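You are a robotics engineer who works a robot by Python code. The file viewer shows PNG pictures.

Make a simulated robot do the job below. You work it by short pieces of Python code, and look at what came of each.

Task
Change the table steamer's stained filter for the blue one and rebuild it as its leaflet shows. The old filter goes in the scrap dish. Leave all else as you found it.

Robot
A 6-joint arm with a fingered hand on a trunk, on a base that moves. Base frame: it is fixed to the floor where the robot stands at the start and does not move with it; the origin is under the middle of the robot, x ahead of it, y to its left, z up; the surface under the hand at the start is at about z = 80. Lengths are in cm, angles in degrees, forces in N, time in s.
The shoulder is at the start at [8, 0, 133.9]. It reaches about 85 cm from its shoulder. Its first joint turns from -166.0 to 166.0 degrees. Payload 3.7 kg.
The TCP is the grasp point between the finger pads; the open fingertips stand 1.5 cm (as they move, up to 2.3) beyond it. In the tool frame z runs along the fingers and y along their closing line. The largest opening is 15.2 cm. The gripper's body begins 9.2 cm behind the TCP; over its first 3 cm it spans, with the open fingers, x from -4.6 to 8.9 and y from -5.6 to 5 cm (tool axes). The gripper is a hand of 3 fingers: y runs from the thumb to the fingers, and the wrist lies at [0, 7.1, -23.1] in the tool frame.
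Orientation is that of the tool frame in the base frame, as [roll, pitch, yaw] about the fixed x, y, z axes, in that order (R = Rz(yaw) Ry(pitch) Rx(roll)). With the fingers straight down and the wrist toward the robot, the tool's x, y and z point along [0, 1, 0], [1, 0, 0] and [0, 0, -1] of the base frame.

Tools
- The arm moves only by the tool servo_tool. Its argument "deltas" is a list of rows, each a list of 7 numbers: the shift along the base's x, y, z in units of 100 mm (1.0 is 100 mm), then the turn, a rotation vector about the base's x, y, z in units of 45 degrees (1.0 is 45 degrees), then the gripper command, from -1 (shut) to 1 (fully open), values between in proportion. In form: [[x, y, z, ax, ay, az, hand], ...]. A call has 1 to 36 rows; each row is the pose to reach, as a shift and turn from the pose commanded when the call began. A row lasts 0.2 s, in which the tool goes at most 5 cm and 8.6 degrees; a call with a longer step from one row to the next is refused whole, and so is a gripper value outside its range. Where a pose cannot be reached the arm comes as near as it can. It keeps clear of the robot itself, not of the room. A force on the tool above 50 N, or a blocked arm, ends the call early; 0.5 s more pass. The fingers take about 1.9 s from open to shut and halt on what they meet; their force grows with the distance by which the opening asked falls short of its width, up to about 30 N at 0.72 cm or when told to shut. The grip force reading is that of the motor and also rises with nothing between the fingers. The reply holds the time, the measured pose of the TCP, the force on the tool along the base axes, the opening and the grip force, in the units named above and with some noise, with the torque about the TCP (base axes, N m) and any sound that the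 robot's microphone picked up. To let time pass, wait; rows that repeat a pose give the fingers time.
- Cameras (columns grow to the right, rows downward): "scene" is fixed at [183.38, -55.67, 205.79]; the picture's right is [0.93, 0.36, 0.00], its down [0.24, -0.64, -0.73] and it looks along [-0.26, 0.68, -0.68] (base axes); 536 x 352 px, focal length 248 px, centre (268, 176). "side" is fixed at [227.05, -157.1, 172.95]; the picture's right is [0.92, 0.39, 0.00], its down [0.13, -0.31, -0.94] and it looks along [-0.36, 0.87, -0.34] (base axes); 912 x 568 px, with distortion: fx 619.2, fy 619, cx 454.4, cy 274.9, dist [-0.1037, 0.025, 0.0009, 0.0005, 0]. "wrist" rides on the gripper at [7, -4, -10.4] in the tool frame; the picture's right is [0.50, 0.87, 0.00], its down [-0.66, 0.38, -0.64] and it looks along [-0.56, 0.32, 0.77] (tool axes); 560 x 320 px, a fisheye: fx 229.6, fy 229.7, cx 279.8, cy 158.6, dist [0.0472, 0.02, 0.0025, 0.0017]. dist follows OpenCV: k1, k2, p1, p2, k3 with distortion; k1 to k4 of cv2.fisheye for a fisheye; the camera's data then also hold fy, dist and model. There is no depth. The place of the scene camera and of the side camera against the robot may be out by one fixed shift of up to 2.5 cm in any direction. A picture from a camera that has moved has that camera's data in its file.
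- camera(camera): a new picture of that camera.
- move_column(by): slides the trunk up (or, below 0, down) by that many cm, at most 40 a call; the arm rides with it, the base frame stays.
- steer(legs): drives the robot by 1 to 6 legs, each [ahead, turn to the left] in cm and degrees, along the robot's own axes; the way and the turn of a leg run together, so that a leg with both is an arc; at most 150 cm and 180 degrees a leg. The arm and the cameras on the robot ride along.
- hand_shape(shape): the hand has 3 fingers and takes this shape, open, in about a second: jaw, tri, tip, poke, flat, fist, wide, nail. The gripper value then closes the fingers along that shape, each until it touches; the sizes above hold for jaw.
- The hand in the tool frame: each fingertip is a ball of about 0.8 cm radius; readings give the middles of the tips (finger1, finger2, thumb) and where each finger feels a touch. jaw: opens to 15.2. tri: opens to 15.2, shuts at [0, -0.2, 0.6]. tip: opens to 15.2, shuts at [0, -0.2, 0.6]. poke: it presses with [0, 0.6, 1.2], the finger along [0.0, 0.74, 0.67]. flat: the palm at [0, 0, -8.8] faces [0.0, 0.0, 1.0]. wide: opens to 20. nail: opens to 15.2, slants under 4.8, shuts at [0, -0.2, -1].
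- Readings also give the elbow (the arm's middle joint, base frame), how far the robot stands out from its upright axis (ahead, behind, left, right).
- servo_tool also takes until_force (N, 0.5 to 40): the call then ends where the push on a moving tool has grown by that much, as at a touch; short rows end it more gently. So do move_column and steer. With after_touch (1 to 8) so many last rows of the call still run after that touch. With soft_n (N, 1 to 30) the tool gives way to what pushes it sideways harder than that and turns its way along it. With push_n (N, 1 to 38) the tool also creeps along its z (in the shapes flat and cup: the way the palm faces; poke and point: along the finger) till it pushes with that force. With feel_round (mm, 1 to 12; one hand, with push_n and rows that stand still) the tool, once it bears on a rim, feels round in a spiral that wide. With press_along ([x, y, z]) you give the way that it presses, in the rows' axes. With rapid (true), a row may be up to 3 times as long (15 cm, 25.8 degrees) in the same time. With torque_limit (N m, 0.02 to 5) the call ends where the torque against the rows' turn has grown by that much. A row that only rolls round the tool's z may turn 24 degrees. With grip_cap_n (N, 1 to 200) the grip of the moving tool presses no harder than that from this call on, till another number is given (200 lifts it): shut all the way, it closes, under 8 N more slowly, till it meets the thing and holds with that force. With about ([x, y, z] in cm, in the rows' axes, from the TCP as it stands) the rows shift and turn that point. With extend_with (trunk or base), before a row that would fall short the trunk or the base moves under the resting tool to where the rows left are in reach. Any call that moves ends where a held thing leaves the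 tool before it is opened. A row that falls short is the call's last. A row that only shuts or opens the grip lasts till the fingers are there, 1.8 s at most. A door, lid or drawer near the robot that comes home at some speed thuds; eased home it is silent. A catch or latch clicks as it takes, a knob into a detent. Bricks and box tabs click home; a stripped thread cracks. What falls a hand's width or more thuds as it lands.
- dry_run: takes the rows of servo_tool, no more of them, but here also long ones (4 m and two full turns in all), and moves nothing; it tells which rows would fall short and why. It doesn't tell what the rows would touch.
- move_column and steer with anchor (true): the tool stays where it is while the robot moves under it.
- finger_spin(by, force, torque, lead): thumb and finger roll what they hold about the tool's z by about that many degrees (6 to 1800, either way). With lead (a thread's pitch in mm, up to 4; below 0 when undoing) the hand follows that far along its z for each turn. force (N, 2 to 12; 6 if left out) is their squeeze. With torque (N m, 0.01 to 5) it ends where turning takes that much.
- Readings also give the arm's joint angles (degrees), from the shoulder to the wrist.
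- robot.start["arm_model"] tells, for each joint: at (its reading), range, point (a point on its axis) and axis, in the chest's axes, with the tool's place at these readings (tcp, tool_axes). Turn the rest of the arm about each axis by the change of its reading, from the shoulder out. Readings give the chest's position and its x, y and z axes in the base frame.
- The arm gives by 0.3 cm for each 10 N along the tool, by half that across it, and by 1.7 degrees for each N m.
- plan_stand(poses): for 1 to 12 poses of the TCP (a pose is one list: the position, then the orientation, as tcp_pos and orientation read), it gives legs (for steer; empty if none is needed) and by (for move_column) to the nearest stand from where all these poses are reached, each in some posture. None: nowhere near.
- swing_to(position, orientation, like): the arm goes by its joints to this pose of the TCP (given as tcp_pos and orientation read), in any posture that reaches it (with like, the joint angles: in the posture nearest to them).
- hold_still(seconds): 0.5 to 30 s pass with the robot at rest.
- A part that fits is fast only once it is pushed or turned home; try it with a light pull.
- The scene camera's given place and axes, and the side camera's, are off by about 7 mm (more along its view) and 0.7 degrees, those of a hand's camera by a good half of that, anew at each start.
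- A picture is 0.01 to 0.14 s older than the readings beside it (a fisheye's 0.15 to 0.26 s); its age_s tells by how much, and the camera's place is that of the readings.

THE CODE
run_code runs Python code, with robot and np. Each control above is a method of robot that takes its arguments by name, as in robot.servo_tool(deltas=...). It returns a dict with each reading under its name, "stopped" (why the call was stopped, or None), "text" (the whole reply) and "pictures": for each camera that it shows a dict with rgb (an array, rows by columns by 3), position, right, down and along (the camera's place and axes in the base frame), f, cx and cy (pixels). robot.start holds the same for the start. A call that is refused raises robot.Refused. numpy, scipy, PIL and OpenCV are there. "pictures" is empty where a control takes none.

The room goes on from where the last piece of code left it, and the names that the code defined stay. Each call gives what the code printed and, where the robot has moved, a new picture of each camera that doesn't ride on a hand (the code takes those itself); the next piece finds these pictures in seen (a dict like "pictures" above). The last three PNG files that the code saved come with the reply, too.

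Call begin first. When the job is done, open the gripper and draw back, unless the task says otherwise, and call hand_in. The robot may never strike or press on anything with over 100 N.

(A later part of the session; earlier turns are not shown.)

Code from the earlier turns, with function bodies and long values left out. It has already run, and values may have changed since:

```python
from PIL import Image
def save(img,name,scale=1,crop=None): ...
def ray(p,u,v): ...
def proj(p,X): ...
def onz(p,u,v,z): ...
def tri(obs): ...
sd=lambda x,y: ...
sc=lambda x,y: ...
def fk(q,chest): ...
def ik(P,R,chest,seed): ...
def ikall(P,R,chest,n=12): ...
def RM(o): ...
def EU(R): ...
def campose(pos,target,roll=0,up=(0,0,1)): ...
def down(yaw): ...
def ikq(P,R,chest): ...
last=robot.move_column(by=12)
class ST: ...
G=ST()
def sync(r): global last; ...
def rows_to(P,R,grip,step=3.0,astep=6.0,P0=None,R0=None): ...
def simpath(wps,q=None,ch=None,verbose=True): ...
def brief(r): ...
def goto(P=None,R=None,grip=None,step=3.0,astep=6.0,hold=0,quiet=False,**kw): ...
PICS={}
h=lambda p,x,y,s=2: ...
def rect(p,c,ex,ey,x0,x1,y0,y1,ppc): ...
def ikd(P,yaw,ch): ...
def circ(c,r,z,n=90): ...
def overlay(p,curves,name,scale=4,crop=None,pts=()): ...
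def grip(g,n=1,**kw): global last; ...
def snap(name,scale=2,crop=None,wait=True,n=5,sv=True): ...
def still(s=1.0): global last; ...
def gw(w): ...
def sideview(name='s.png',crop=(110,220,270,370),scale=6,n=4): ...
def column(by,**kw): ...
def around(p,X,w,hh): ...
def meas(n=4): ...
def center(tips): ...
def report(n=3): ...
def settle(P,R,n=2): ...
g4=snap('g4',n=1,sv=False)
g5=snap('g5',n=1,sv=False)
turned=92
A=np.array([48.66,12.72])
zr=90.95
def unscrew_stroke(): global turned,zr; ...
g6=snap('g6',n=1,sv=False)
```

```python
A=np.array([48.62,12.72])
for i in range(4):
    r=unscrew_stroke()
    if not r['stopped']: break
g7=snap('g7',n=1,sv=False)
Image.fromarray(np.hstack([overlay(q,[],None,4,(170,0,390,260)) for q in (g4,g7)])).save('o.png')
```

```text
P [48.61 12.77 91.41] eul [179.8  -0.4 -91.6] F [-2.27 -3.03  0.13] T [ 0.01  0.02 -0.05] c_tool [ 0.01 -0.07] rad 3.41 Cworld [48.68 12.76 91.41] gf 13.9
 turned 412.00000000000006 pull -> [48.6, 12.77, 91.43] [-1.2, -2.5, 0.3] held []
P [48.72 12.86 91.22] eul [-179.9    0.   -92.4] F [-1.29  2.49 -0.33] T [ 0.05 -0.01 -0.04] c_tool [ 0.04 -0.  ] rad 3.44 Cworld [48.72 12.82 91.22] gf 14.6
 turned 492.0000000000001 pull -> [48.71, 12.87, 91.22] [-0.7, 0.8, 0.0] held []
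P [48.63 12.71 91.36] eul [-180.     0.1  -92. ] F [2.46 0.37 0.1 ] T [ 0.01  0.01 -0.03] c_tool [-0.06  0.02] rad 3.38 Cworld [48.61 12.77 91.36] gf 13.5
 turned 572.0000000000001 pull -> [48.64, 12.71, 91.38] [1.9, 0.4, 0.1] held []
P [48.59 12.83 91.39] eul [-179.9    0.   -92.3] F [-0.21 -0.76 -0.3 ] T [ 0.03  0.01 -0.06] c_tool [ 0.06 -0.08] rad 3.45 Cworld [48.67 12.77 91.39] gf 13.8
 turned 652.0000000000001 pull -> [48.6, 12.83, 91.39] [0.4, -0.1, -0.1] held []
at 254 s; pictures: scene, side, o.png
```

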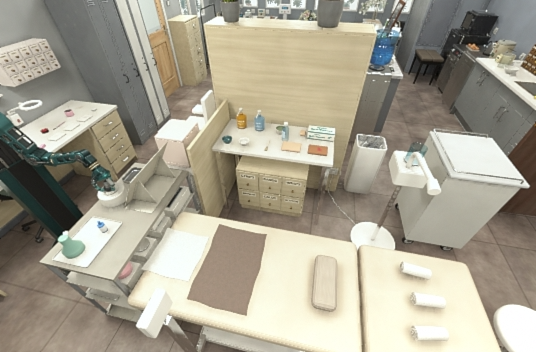

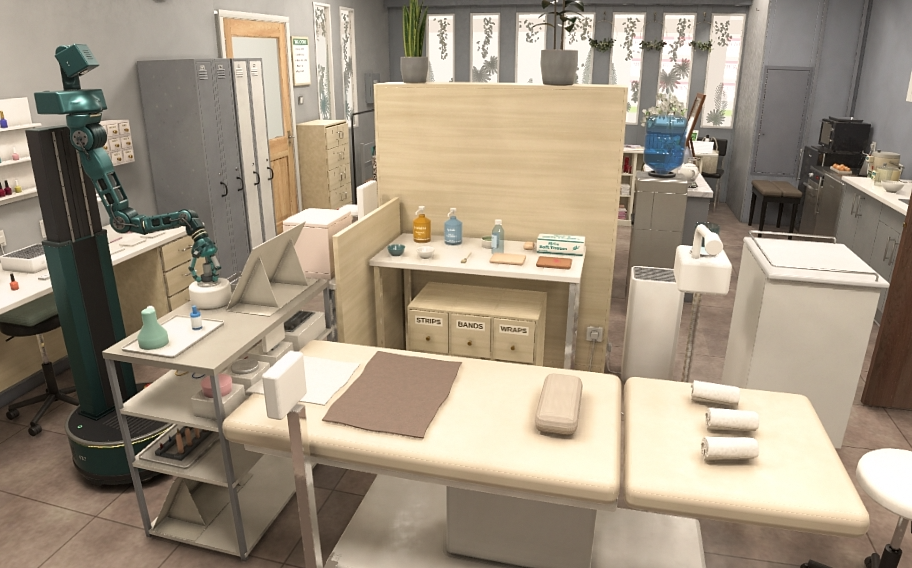

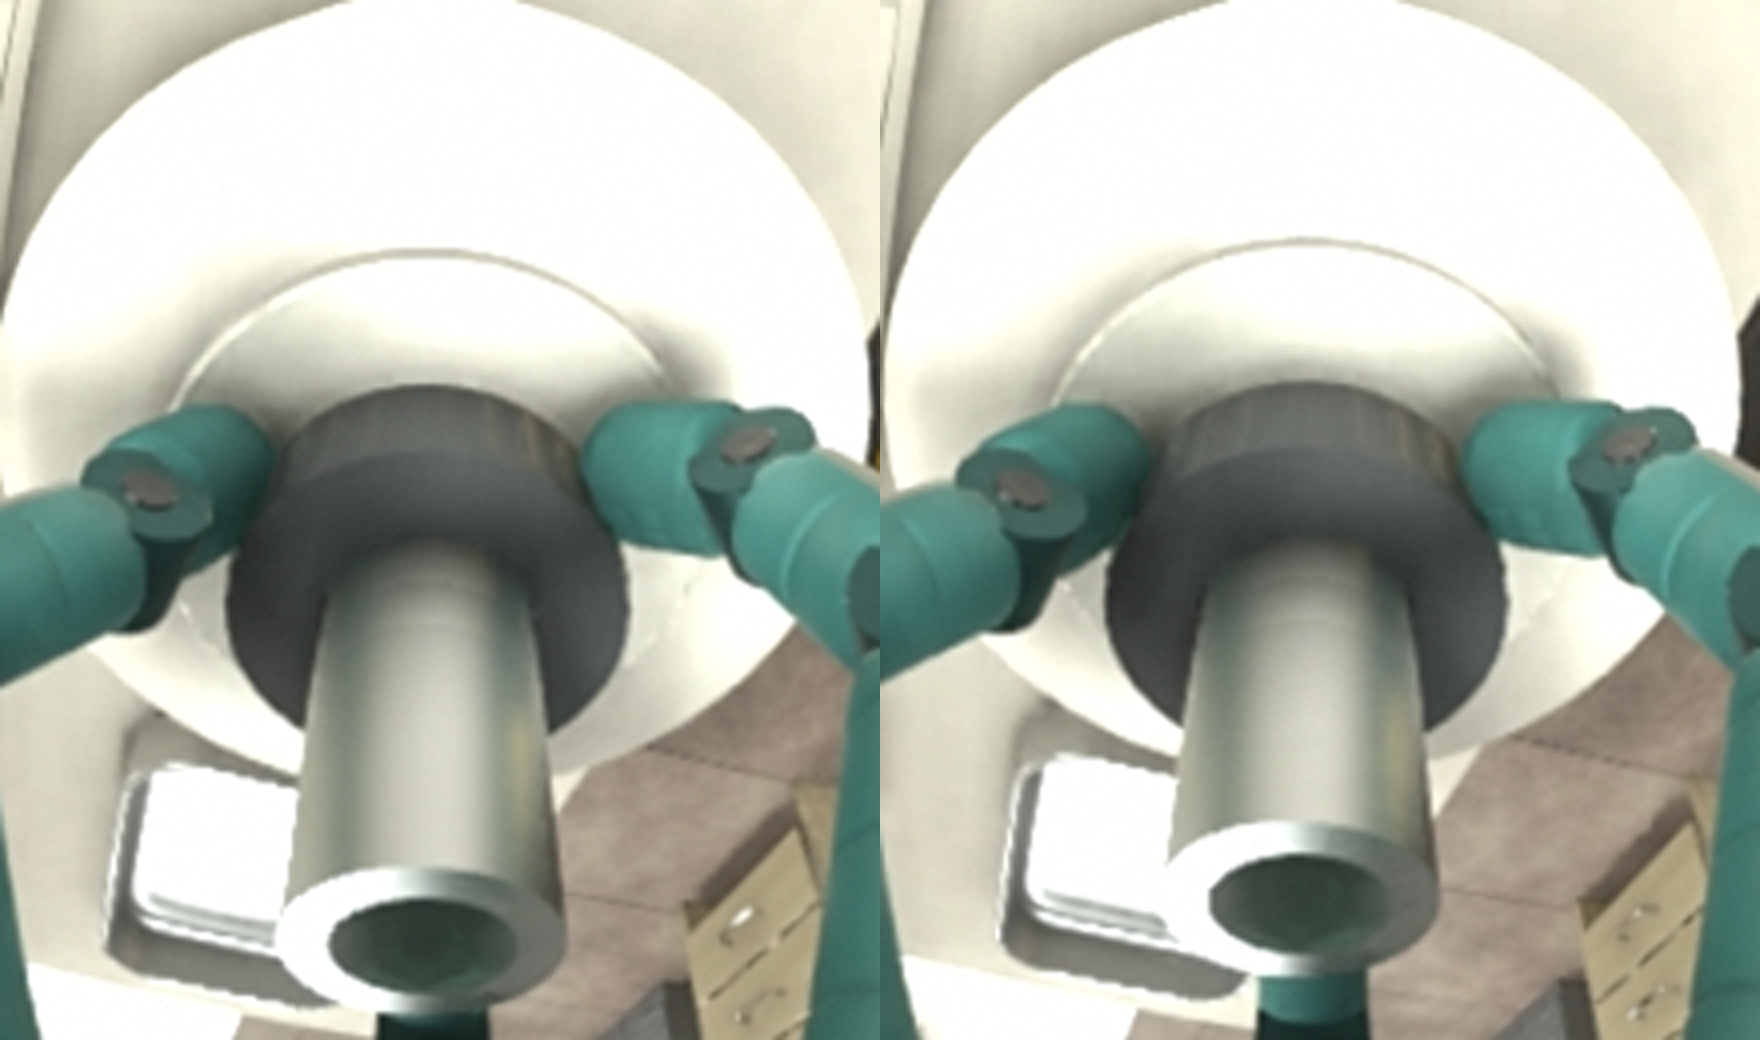

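```python
A=np.array([48.65,12.77]); zr=91.42
for i in range(4):
    r=unscrew_stroke()
    if not r['stopped']: break
g8=snap('g8',n=1,sv=False)
Image.fromarray(np.hstack([overlay(q,[],None,4,(170,0,390,260)) for q in (g7,g8)])).save('o.png')
```

```text
P [48.67 12.72 91.59] eul [179.9   0.2 -91.9] F [0.39 0.14 0.17] T [ 0.02 -0.02 -0.01] c_tool [-0.09 -0.  ] rad 3.37 Cworld [48.68 12.81 91.59] gf 13.9
 turned 732.0000000000001 pull -> [48.68, 12.73, 91.6] [0.3, -0.3, -0.9] held []
P [48.6  12.82 91.44] eul [179.9   0.1 -92.1] F [-2.53 -0.36  0.36] T [-0.01 -0.01 -0.02] c_tool [ 0.1  -0.08] rad 3.41 Cworld [48.67 12.72 91.44] gf 13.8
 turned 812.0000000000001 pull -> [48.6, 12.82, 91.46] [-1.7, -0.6, -0.1] held []
P [48.63 12.61 91.61] eul [-179.8    0.   -92. ] F [ 0.39 -2.58  0.24] T [-0.03 -0.01 -0.04] c_tool [-0.07  0.05] rad 3.36 Cworld [48.59 12.68 91.61] gf 14.4
 turned 892.0000000000001 pull -> [48.65, 12.61, 91.63] [-1.6, -1.5, 0.9] held []
P [48.44 12.91 91.71] eul [179.7  -0.4 -92.3] F [-4.36 -1.37  0.12] T [ 0.07  0.03 -0.01] c_tool [ 0.1  -0.23] rad 3.40 Cworld [48.67 12.8  91.71] gf 14.0
 turned 972.0000000000001 pull -> [48.44, 12.91, 91.71] [-2.4, 0.0, -0.5] held []
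at 306 s; pictures: scene, side, o.png
```

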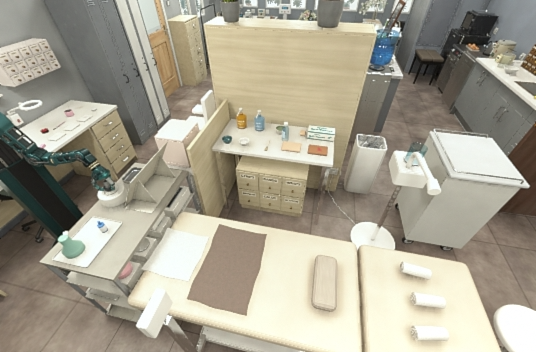

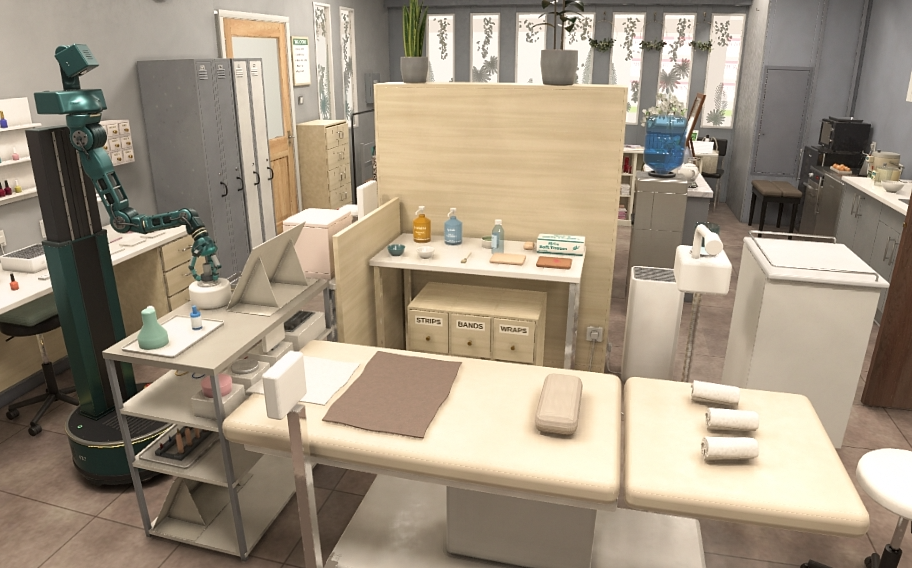

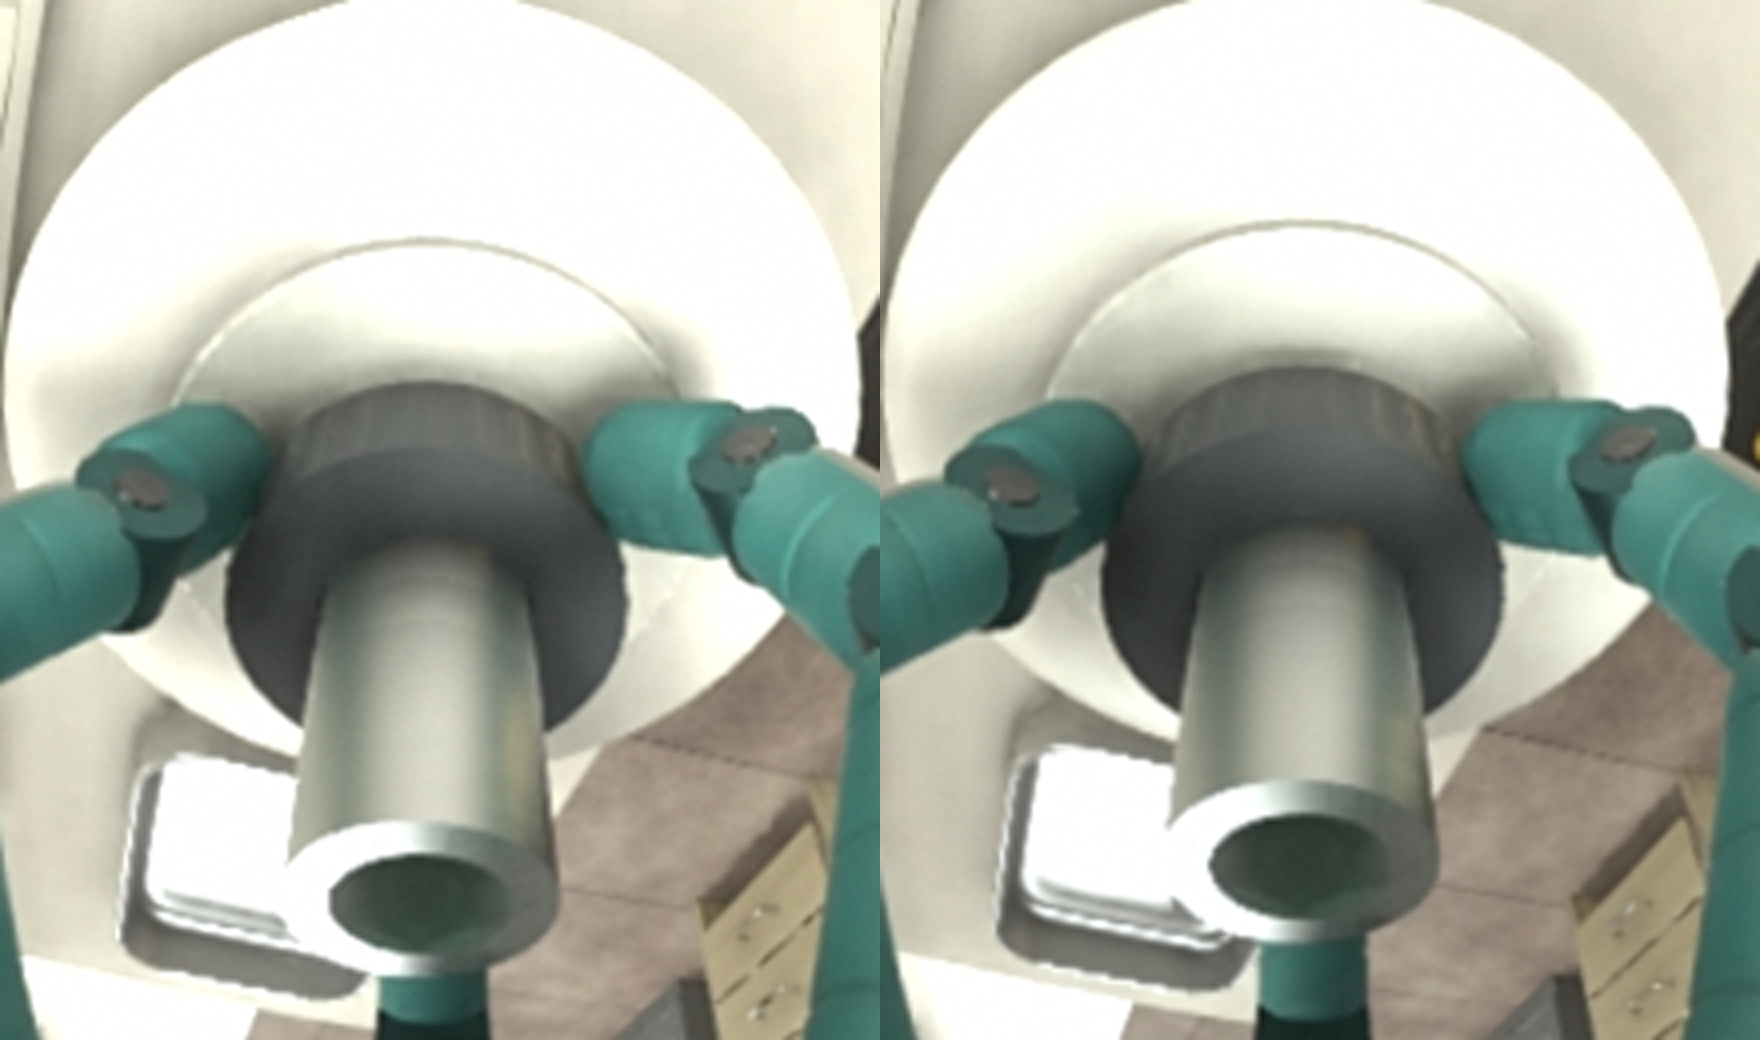

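```python
for i in range(4):
    r=unscrew_stroke()
    if not r['stopped']: break
g9=snap('g9',n=1,sv=False)
Image.fromarray(np.hstack([overlay(q,[],None,4,(170,0,390,260)) for q in (g8,g9)])).save('o.png')
```

```text
P [48.7  12.9  91.86] eul [179.7   0.  -92.4] F [-1.35  0.25 -0.1 ] T [-0.01  0.04 -0.04] c_tool [0.09 0.03] rad 3.42 Cworld [48.66 12.81 91.86] gf 13.9
 turned 1052.0000000000002 pull -> [48.69, 12.89, 91.86] [0.4, 1.1, 0.5] held []
P [48.73 12.74 91.78] eul [180.   -0.1 -91.8] F [-0.05  0.21 -0.22] T [-0.01  0.01  0.01] c_tool [ 0.   -0.09] rad 3.45 Cworld [48.82 12.73 91.78] gf 13.7
 turned 1132.0000000000002 pull -> [48.7, 12.87, 92.55] [-0.3, -0.2, -0.6] FREE []
at 332 s; pictures: scene, side, o.png
```

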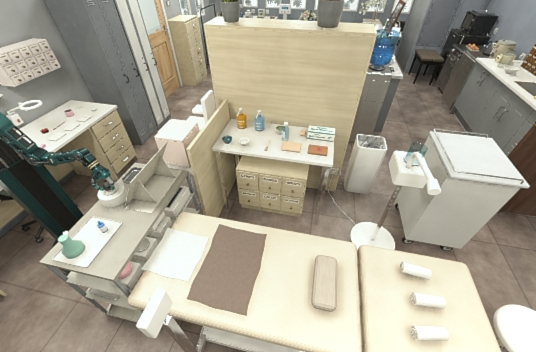

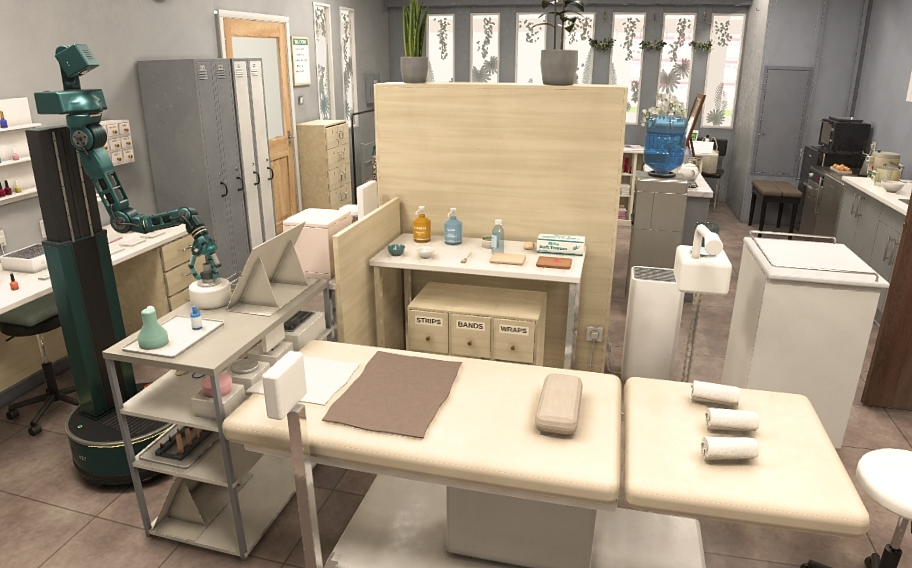

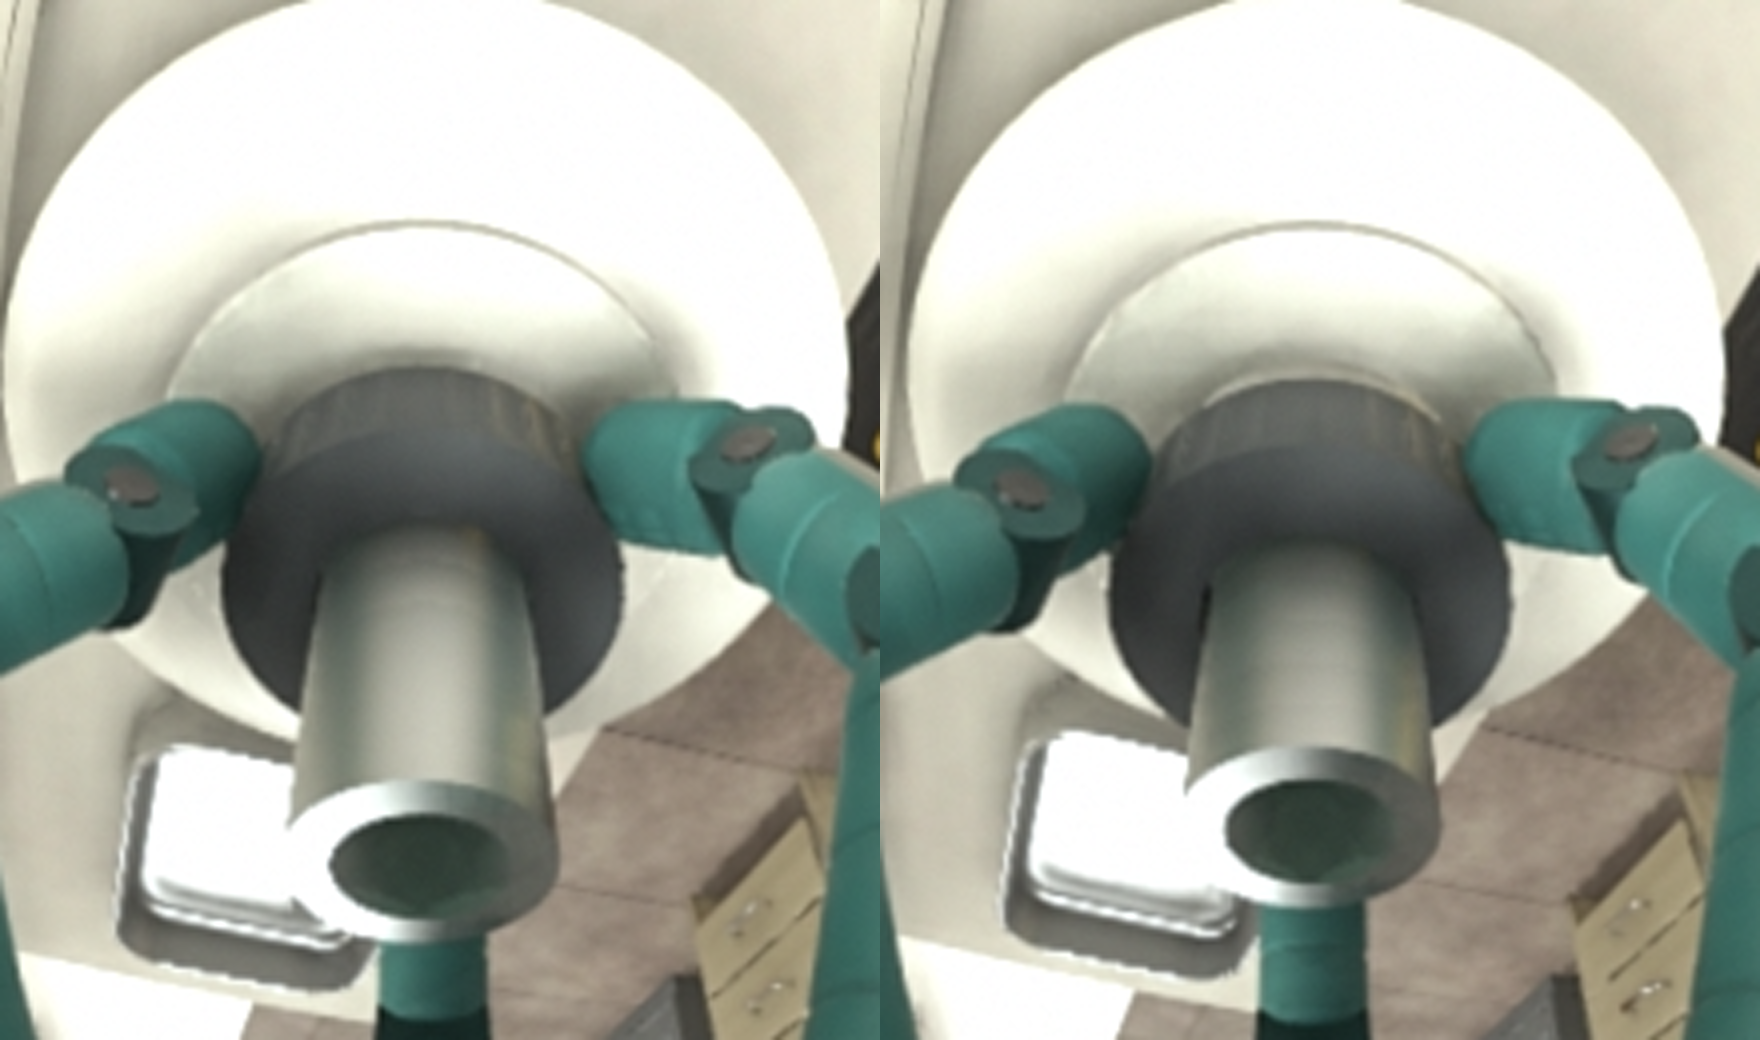

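```python
P,R,F,Cw=report(2); G.P,G.R=P,R
A=np.array([48.66,12.77])
Pt=P+np.r_[A-Cw[:2],0]
goto(Pt+[0,0,0.5],step=0.2,quiet=True,until_force=3)
ims=[]
for z in [94.5,96.3,98.2]:
    r=goto(np.r_[Pt[:2],z],step=0.25,until_force=3,quiet=True); print(r['stopped']); report(1)
    q=snap('t',n=1,wait=False,sv=False); PICS['ringup%.0f'%z]=q; ims.append(overlay(q,[],None,4,(210,40,350,240)))
    if r['stopped']: break
Image.fromarray(np.hstack(ims)).save('o.png'); sideview(crop=(160,230,250,320),scale=9);
```

```text
P [48.7  12.87 92.56] eul [180.   -0.1 -91.8] F [ 0.05 -0.11 -0.1 ] T [ 0.    0.01 -0.01] c_tool [ 0.   -0.09] rad 3.45 Cworld [48.79 12.86 92.56] gf 14.2
None
P [48.66 12.65 94.28] eul [180.   -0.1 -91.8] F [ 0.32 -0.3  -0.63] T [ 0.02  0.02 -0.03] c_tool [ 0.   -0.09] rad 3.45 Cworld [48.75 12.64 94.28] gf 14.3
None
P [48.63 12.68 96.08] eul [180.   -0.1 -91.8] F [-0.17  0.14 -0.06] T [ 0.   -0.03  0.  ] c_tool [ 0.   -0.09] rad 3.45 Cworld [48.72 12.67 96.08] gf 13.7
None
P [48.63 12.71 98.14] eul [180.   -0.1 -91.8] F [-0.22  0.32 -0.34] T [-0.01 -0.01  0.01] c_tool [ 0.   -0.09] rad 3.45 Cworld [48.72 12.7  98.14] gf 13.7
at 342 s; pictures: scene, side, o.png, s.png
```

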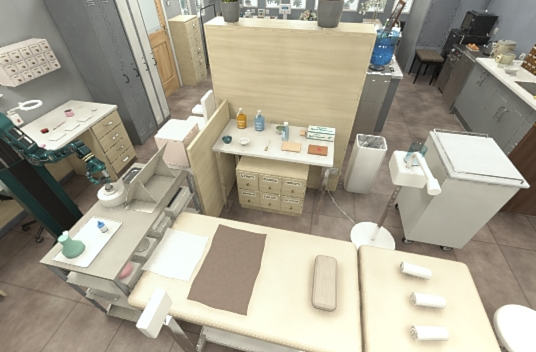

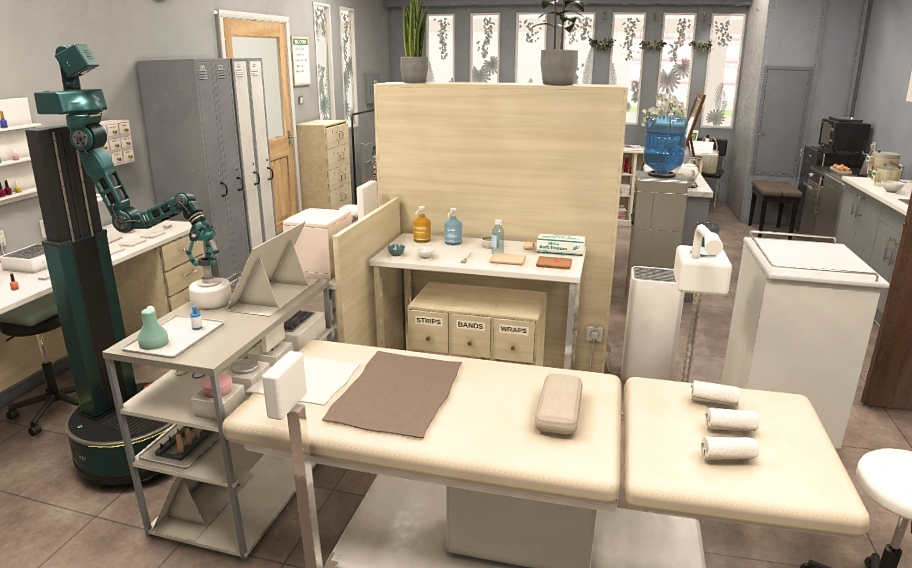

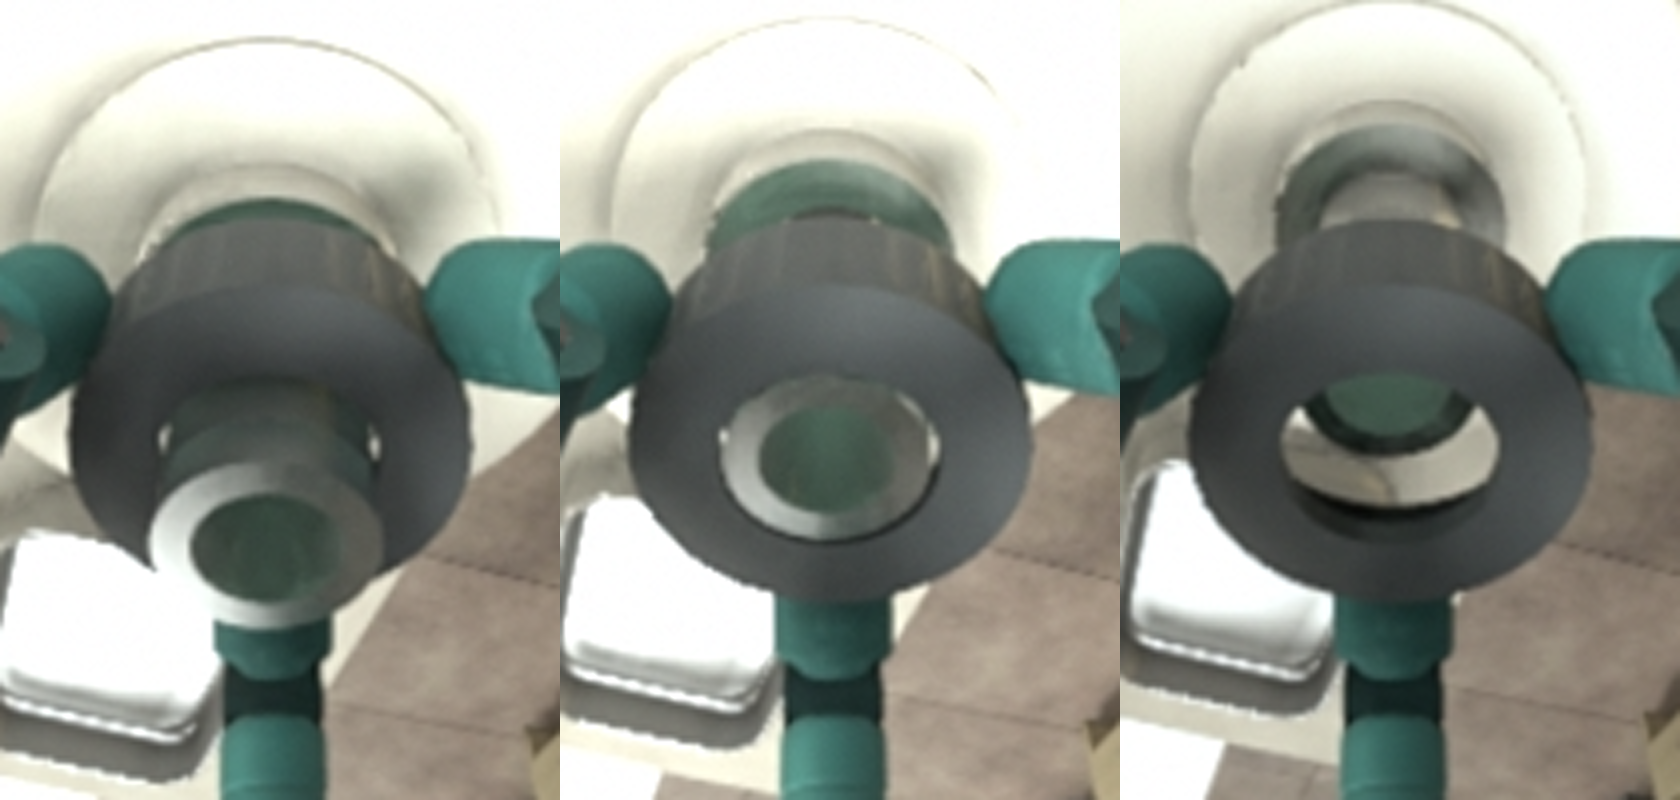

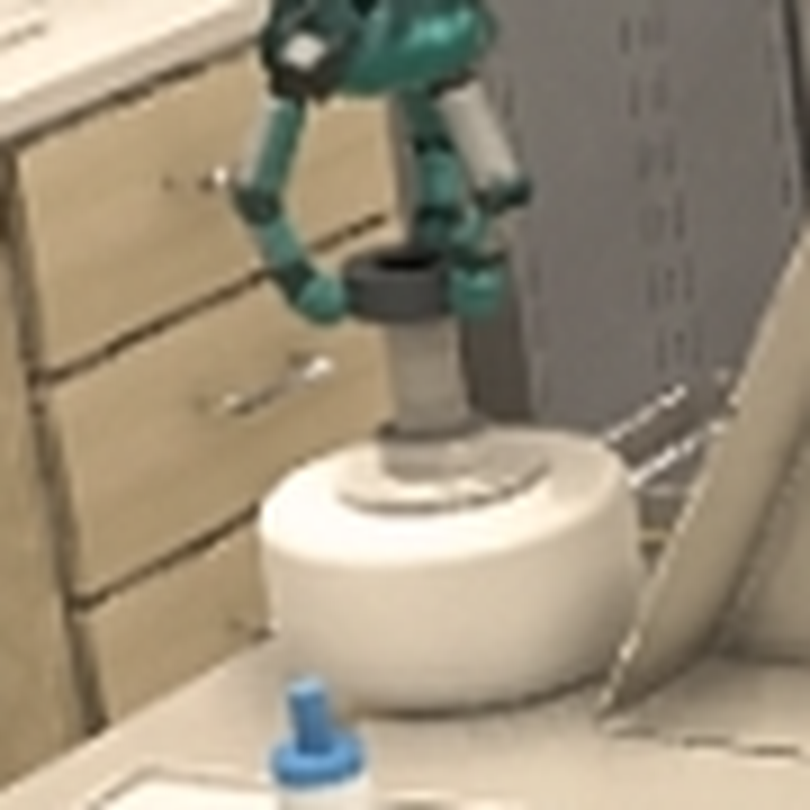

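```python
RP=np.array([54.0,-10.5])
goto(G.P+[0,0,3],step=0.6,quiet=True,until_force=3)
goto(np.r_[RP,100],down(-135),step=2.5,astep=4,quiet=True)
brief(column(-7))
simpath([(np.r_[RP,82],down(-135))])
goto(np.r_[RP,84.5],step=1.5); snap('h1',n=1)
```

```text
t 347.6 pos [53.97, -10.66, 92.93] ori [-179.8, 0.1, -134.7] F [0.3, 0.3, -0.2] T [-0.01, 0.02, -0.02] w 5.4 gf 13.7 q [7.8, 21.5, 0.0, 90.8, -23.1, -79.2, -145.5]  
   >> touch: [[2.52, 1.35, 0.61], [-2.52, 1.31, 0.61], [0.0, -2.95, 0.5]]
  to [ 54.  -10.5  82. ] err 0.00 jump 7 [   7.67   20.38    0.     69.05  -27.12  -58.76 -134.82]
t 349.3 pos [54.05, -10.63, 84.08] ori [-179.9, 0.1, -134.7] F [-0.4, 0.5, -0.2] T [0.0, 0.01, 0.03] w 5.39 gf 14.2 q [7.7, 20.0, 0.0, 74.3, -25.8, -62.9, -137.6]  
   >> touch: [[2.46, 1.4, 0.61], [-2.52, 1.41, 0.61], [0.0, -2.92, 0.56]]
   >> joints allow a turn about the tool's z of: [90.0, -20.0]
at 350 s; pictures: scene, side, h1.png
```

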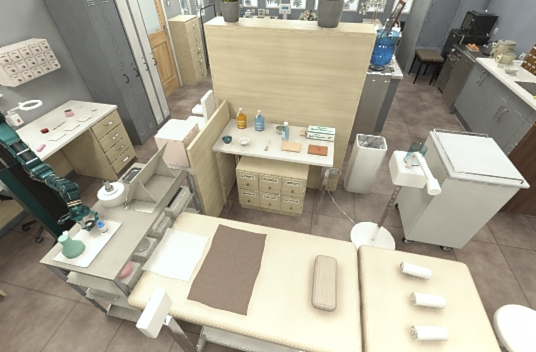

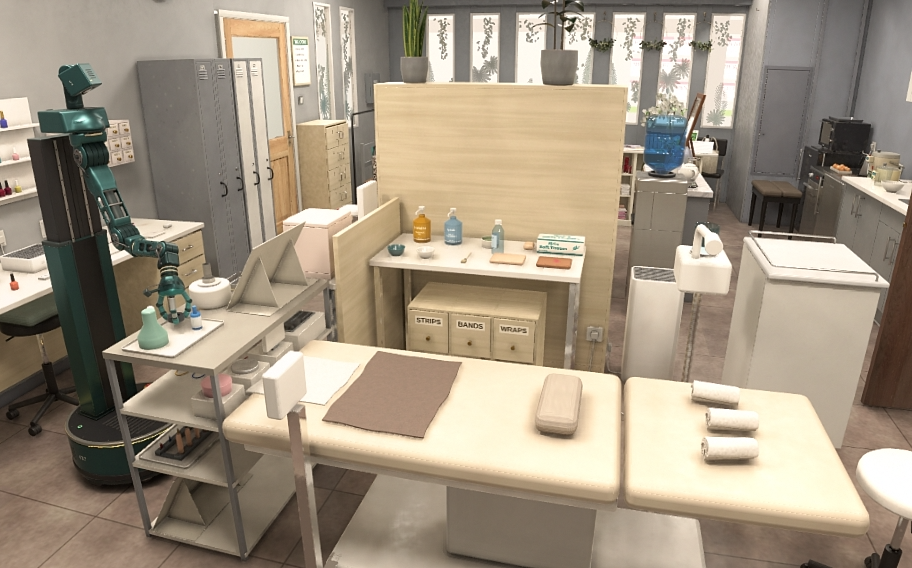

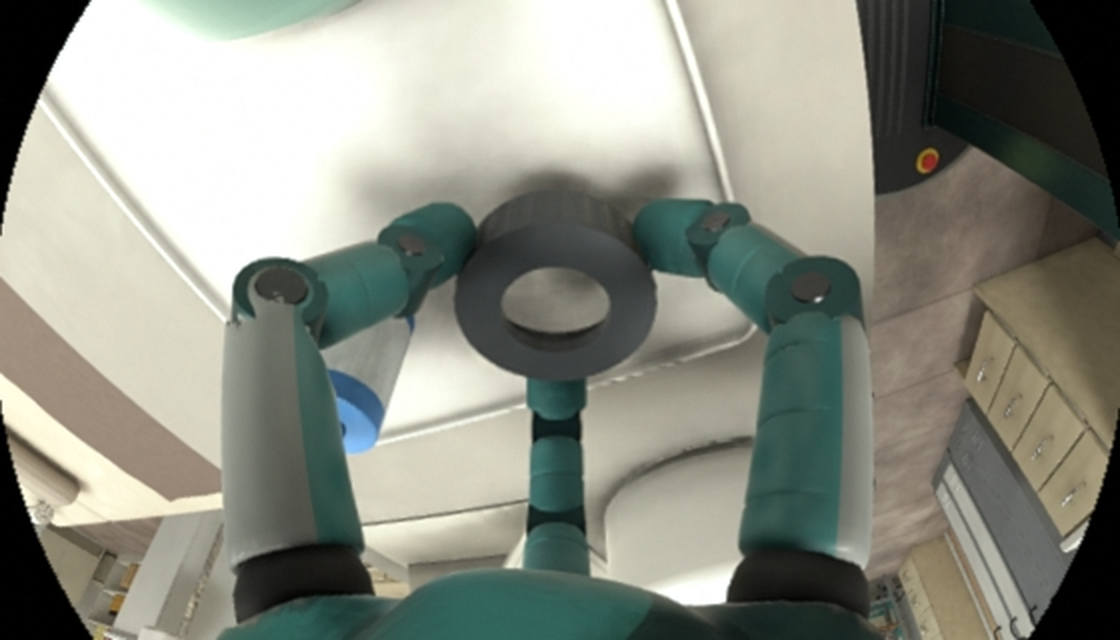

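```python
sync(still(0.5))
goto(np.r_[RP,83.6],down(-143),astep=3,quiet=True)
r=goto(np.r_[RP,81.2],step=0.12,until_force=2.5)
report(2)
```

```text
t 355.6 pos [54.06, -10.44, 82.06] ori [-179.9, 0.1, -142.9] F [-0.2, -1.2, 0.8] T [0.02, -0.01, 0.0] w 5.41 gf 14.1 q [6.6, 21.8, 0.0, 66.5, -31.7, -62.1, -125.1] STOP stopped in row 18: the force on the tool changed by as much as was asked; the commanded pose now lies on the row's line, as far along as the tool got
   >> touch: [[2.56, 1.36, 0.62], [-2.45, 1.39, 0.6], [-0.07, -3.0, 0.5]]
   >> joints allow a turn about the tool's z of: [60.0, -30.0]
   >> stopped in row 18: the force on the tool changed by as much as was asked; the commanded pose now lies on the row's line, as far along as the tool got
P [ 54.04 -10.44  82.06] eul [-179.9     0.05 -142.9 ] F [-0.17  0.22  0.41] T [ 0.02  0.01 -0.01] c_tool [ 0.   -0.05] rad 3.44 Cworld [ 54.07 -10.48  82.06] gf 13.9
at 357 s; pictures: scene, side
```

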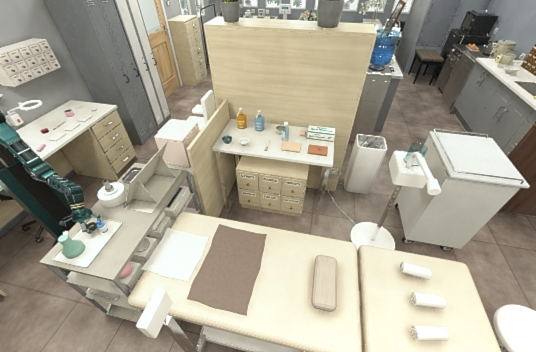

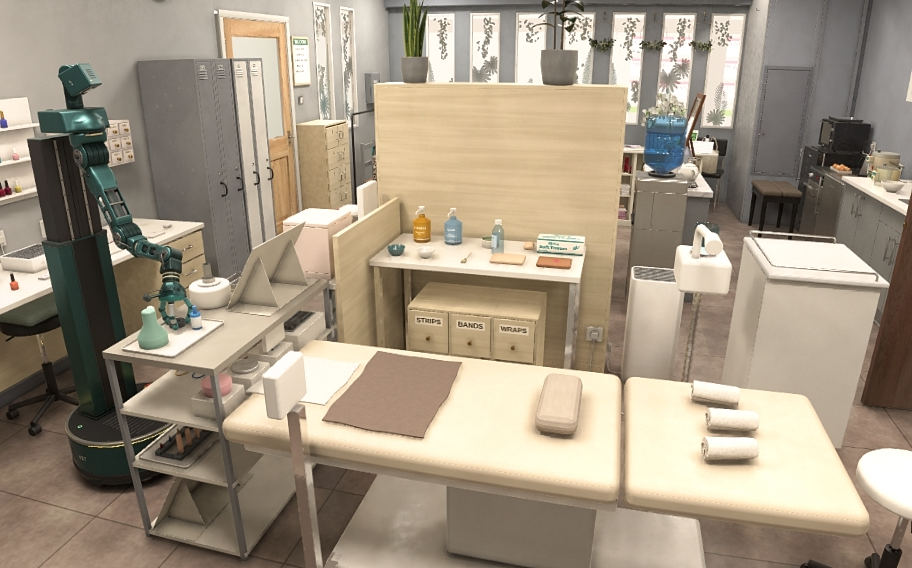

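```python
RING1=(np.array([54.05,-10.46,82.06]),down(-143))
grip(gw(6.0),2); grip(gw(7),2); h2=snap('h2',n=1,sv=False)
goto(G.P+[0,0,3],step=1,quiet=True); goto(np.r_[RP,95],down(-143),step=2.5,quiet=True); h3=snap('h3',n=1)
column(7); sync(still(0.5))
goto(np.r_[A,102],down(-103),grip=gw(6),quiet=True); sync(still(0.5))
goto(np.r_[A,98],down(-103),step=1); h4=snap('h4',n=1)
```

```text
t 367.7 pos [48.65, 12.51, 98.01] ori [179.8, -0.3, -103.2] F [-0.7, -1.2, -0.3] T [-0.01, 0.01, -0.03] w 5.87 gf 0.0 q [-22.9, 13.3, 0.0, 99.7, -22.7, -80.0, -146.7]  
   >> joints allow a turn about the tool's z of: [70.0, -20.0]
at 368 s; pictures: scene, side, h3.png, h4.png
```

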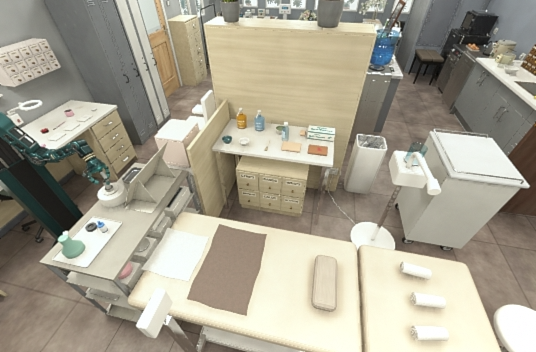

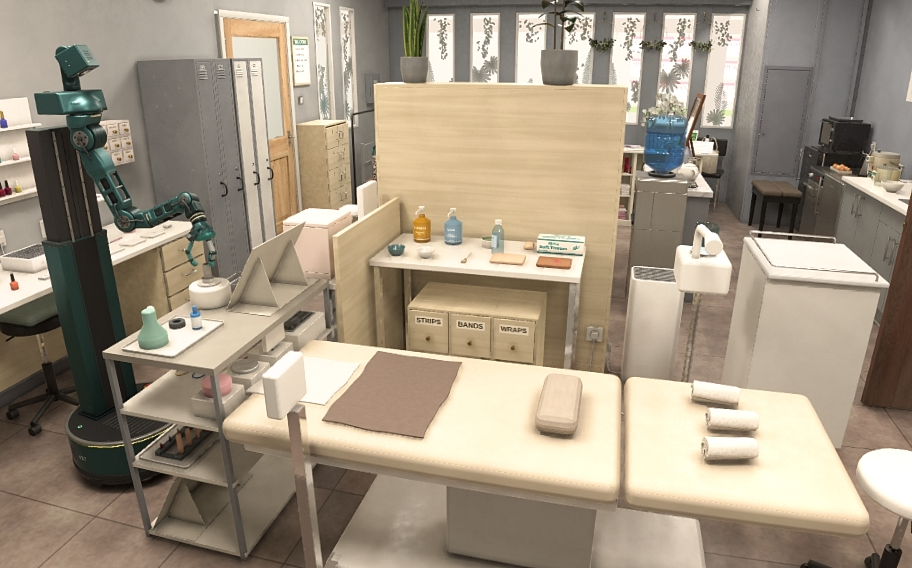

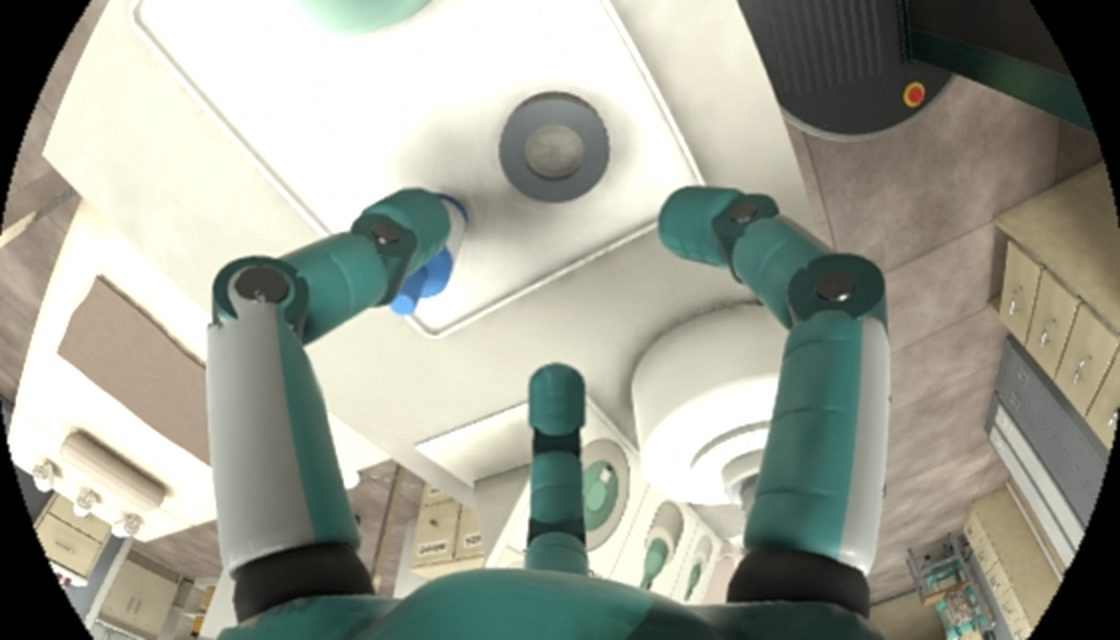

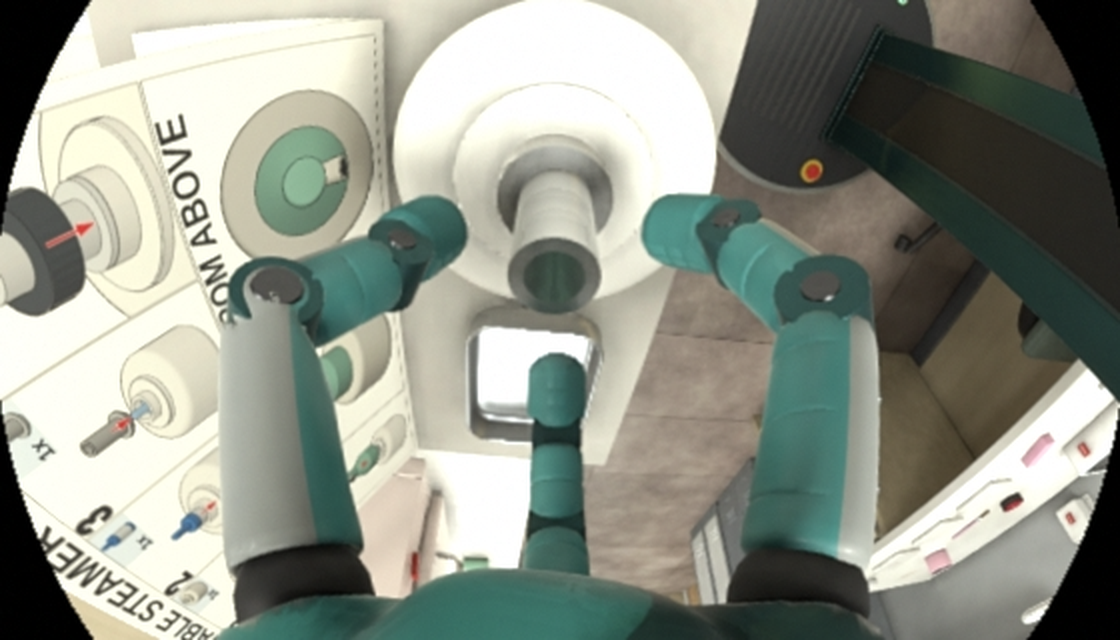

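```python
sync(still(0.5))
goto(np.r_[A,94.4],down(-103),step=0.8,grip=gw(4.5),quiet=True)
settle(np.r_[A,94.4],down(-103))
i0=snap('i0',n=1,sv=False); report(1)
grip(gw(3.4),2); grip(-1,3,grip_cap_n=4); report(2); 
grip(-1,3,grip_cap_n=10); P,R,F,Cw=report(2); TUBE0=(P,R,Cw)
i1=snap('i1',n=1,sv=False)
Image.fromarray(np.hstack([overlay(q,[],None,5,(200,30,360,240)) for q in (i0,i1)])).save('o.png')
```

```text
P [48.75 12.8  94.44] eul [ 180.     0.1 -102.9] F [-0.26 -0.01  0.05] T [ 0.03  0.01 -0.03] c_tool [ 0.02 -0.04] rad 3.02 Cworld [48.79 12.77 94.44] gf 0.1
P [48.76 12.8  94.51] eul [-179.9    0.1 -102.9] F [ 0.03 -0.11  0.06] T [ 0.03 -0.01  0.  ] c_tool [0.01 0.09] rad 2.11 Cworld [48.67 12.81 94.51] gf 2.9
P [48.76 12.8  94.49] eul [ 180.     0.1 -102.9] F [ 0.27 -0.22 -0.07] T [-0.01 -0.01  0.  ] c_tool [0.02 0.05] rad 2.04 Cworld [48.7  12.79 94.49] gf 7.4
at 378 s; pictures: scene, side, o.png
```

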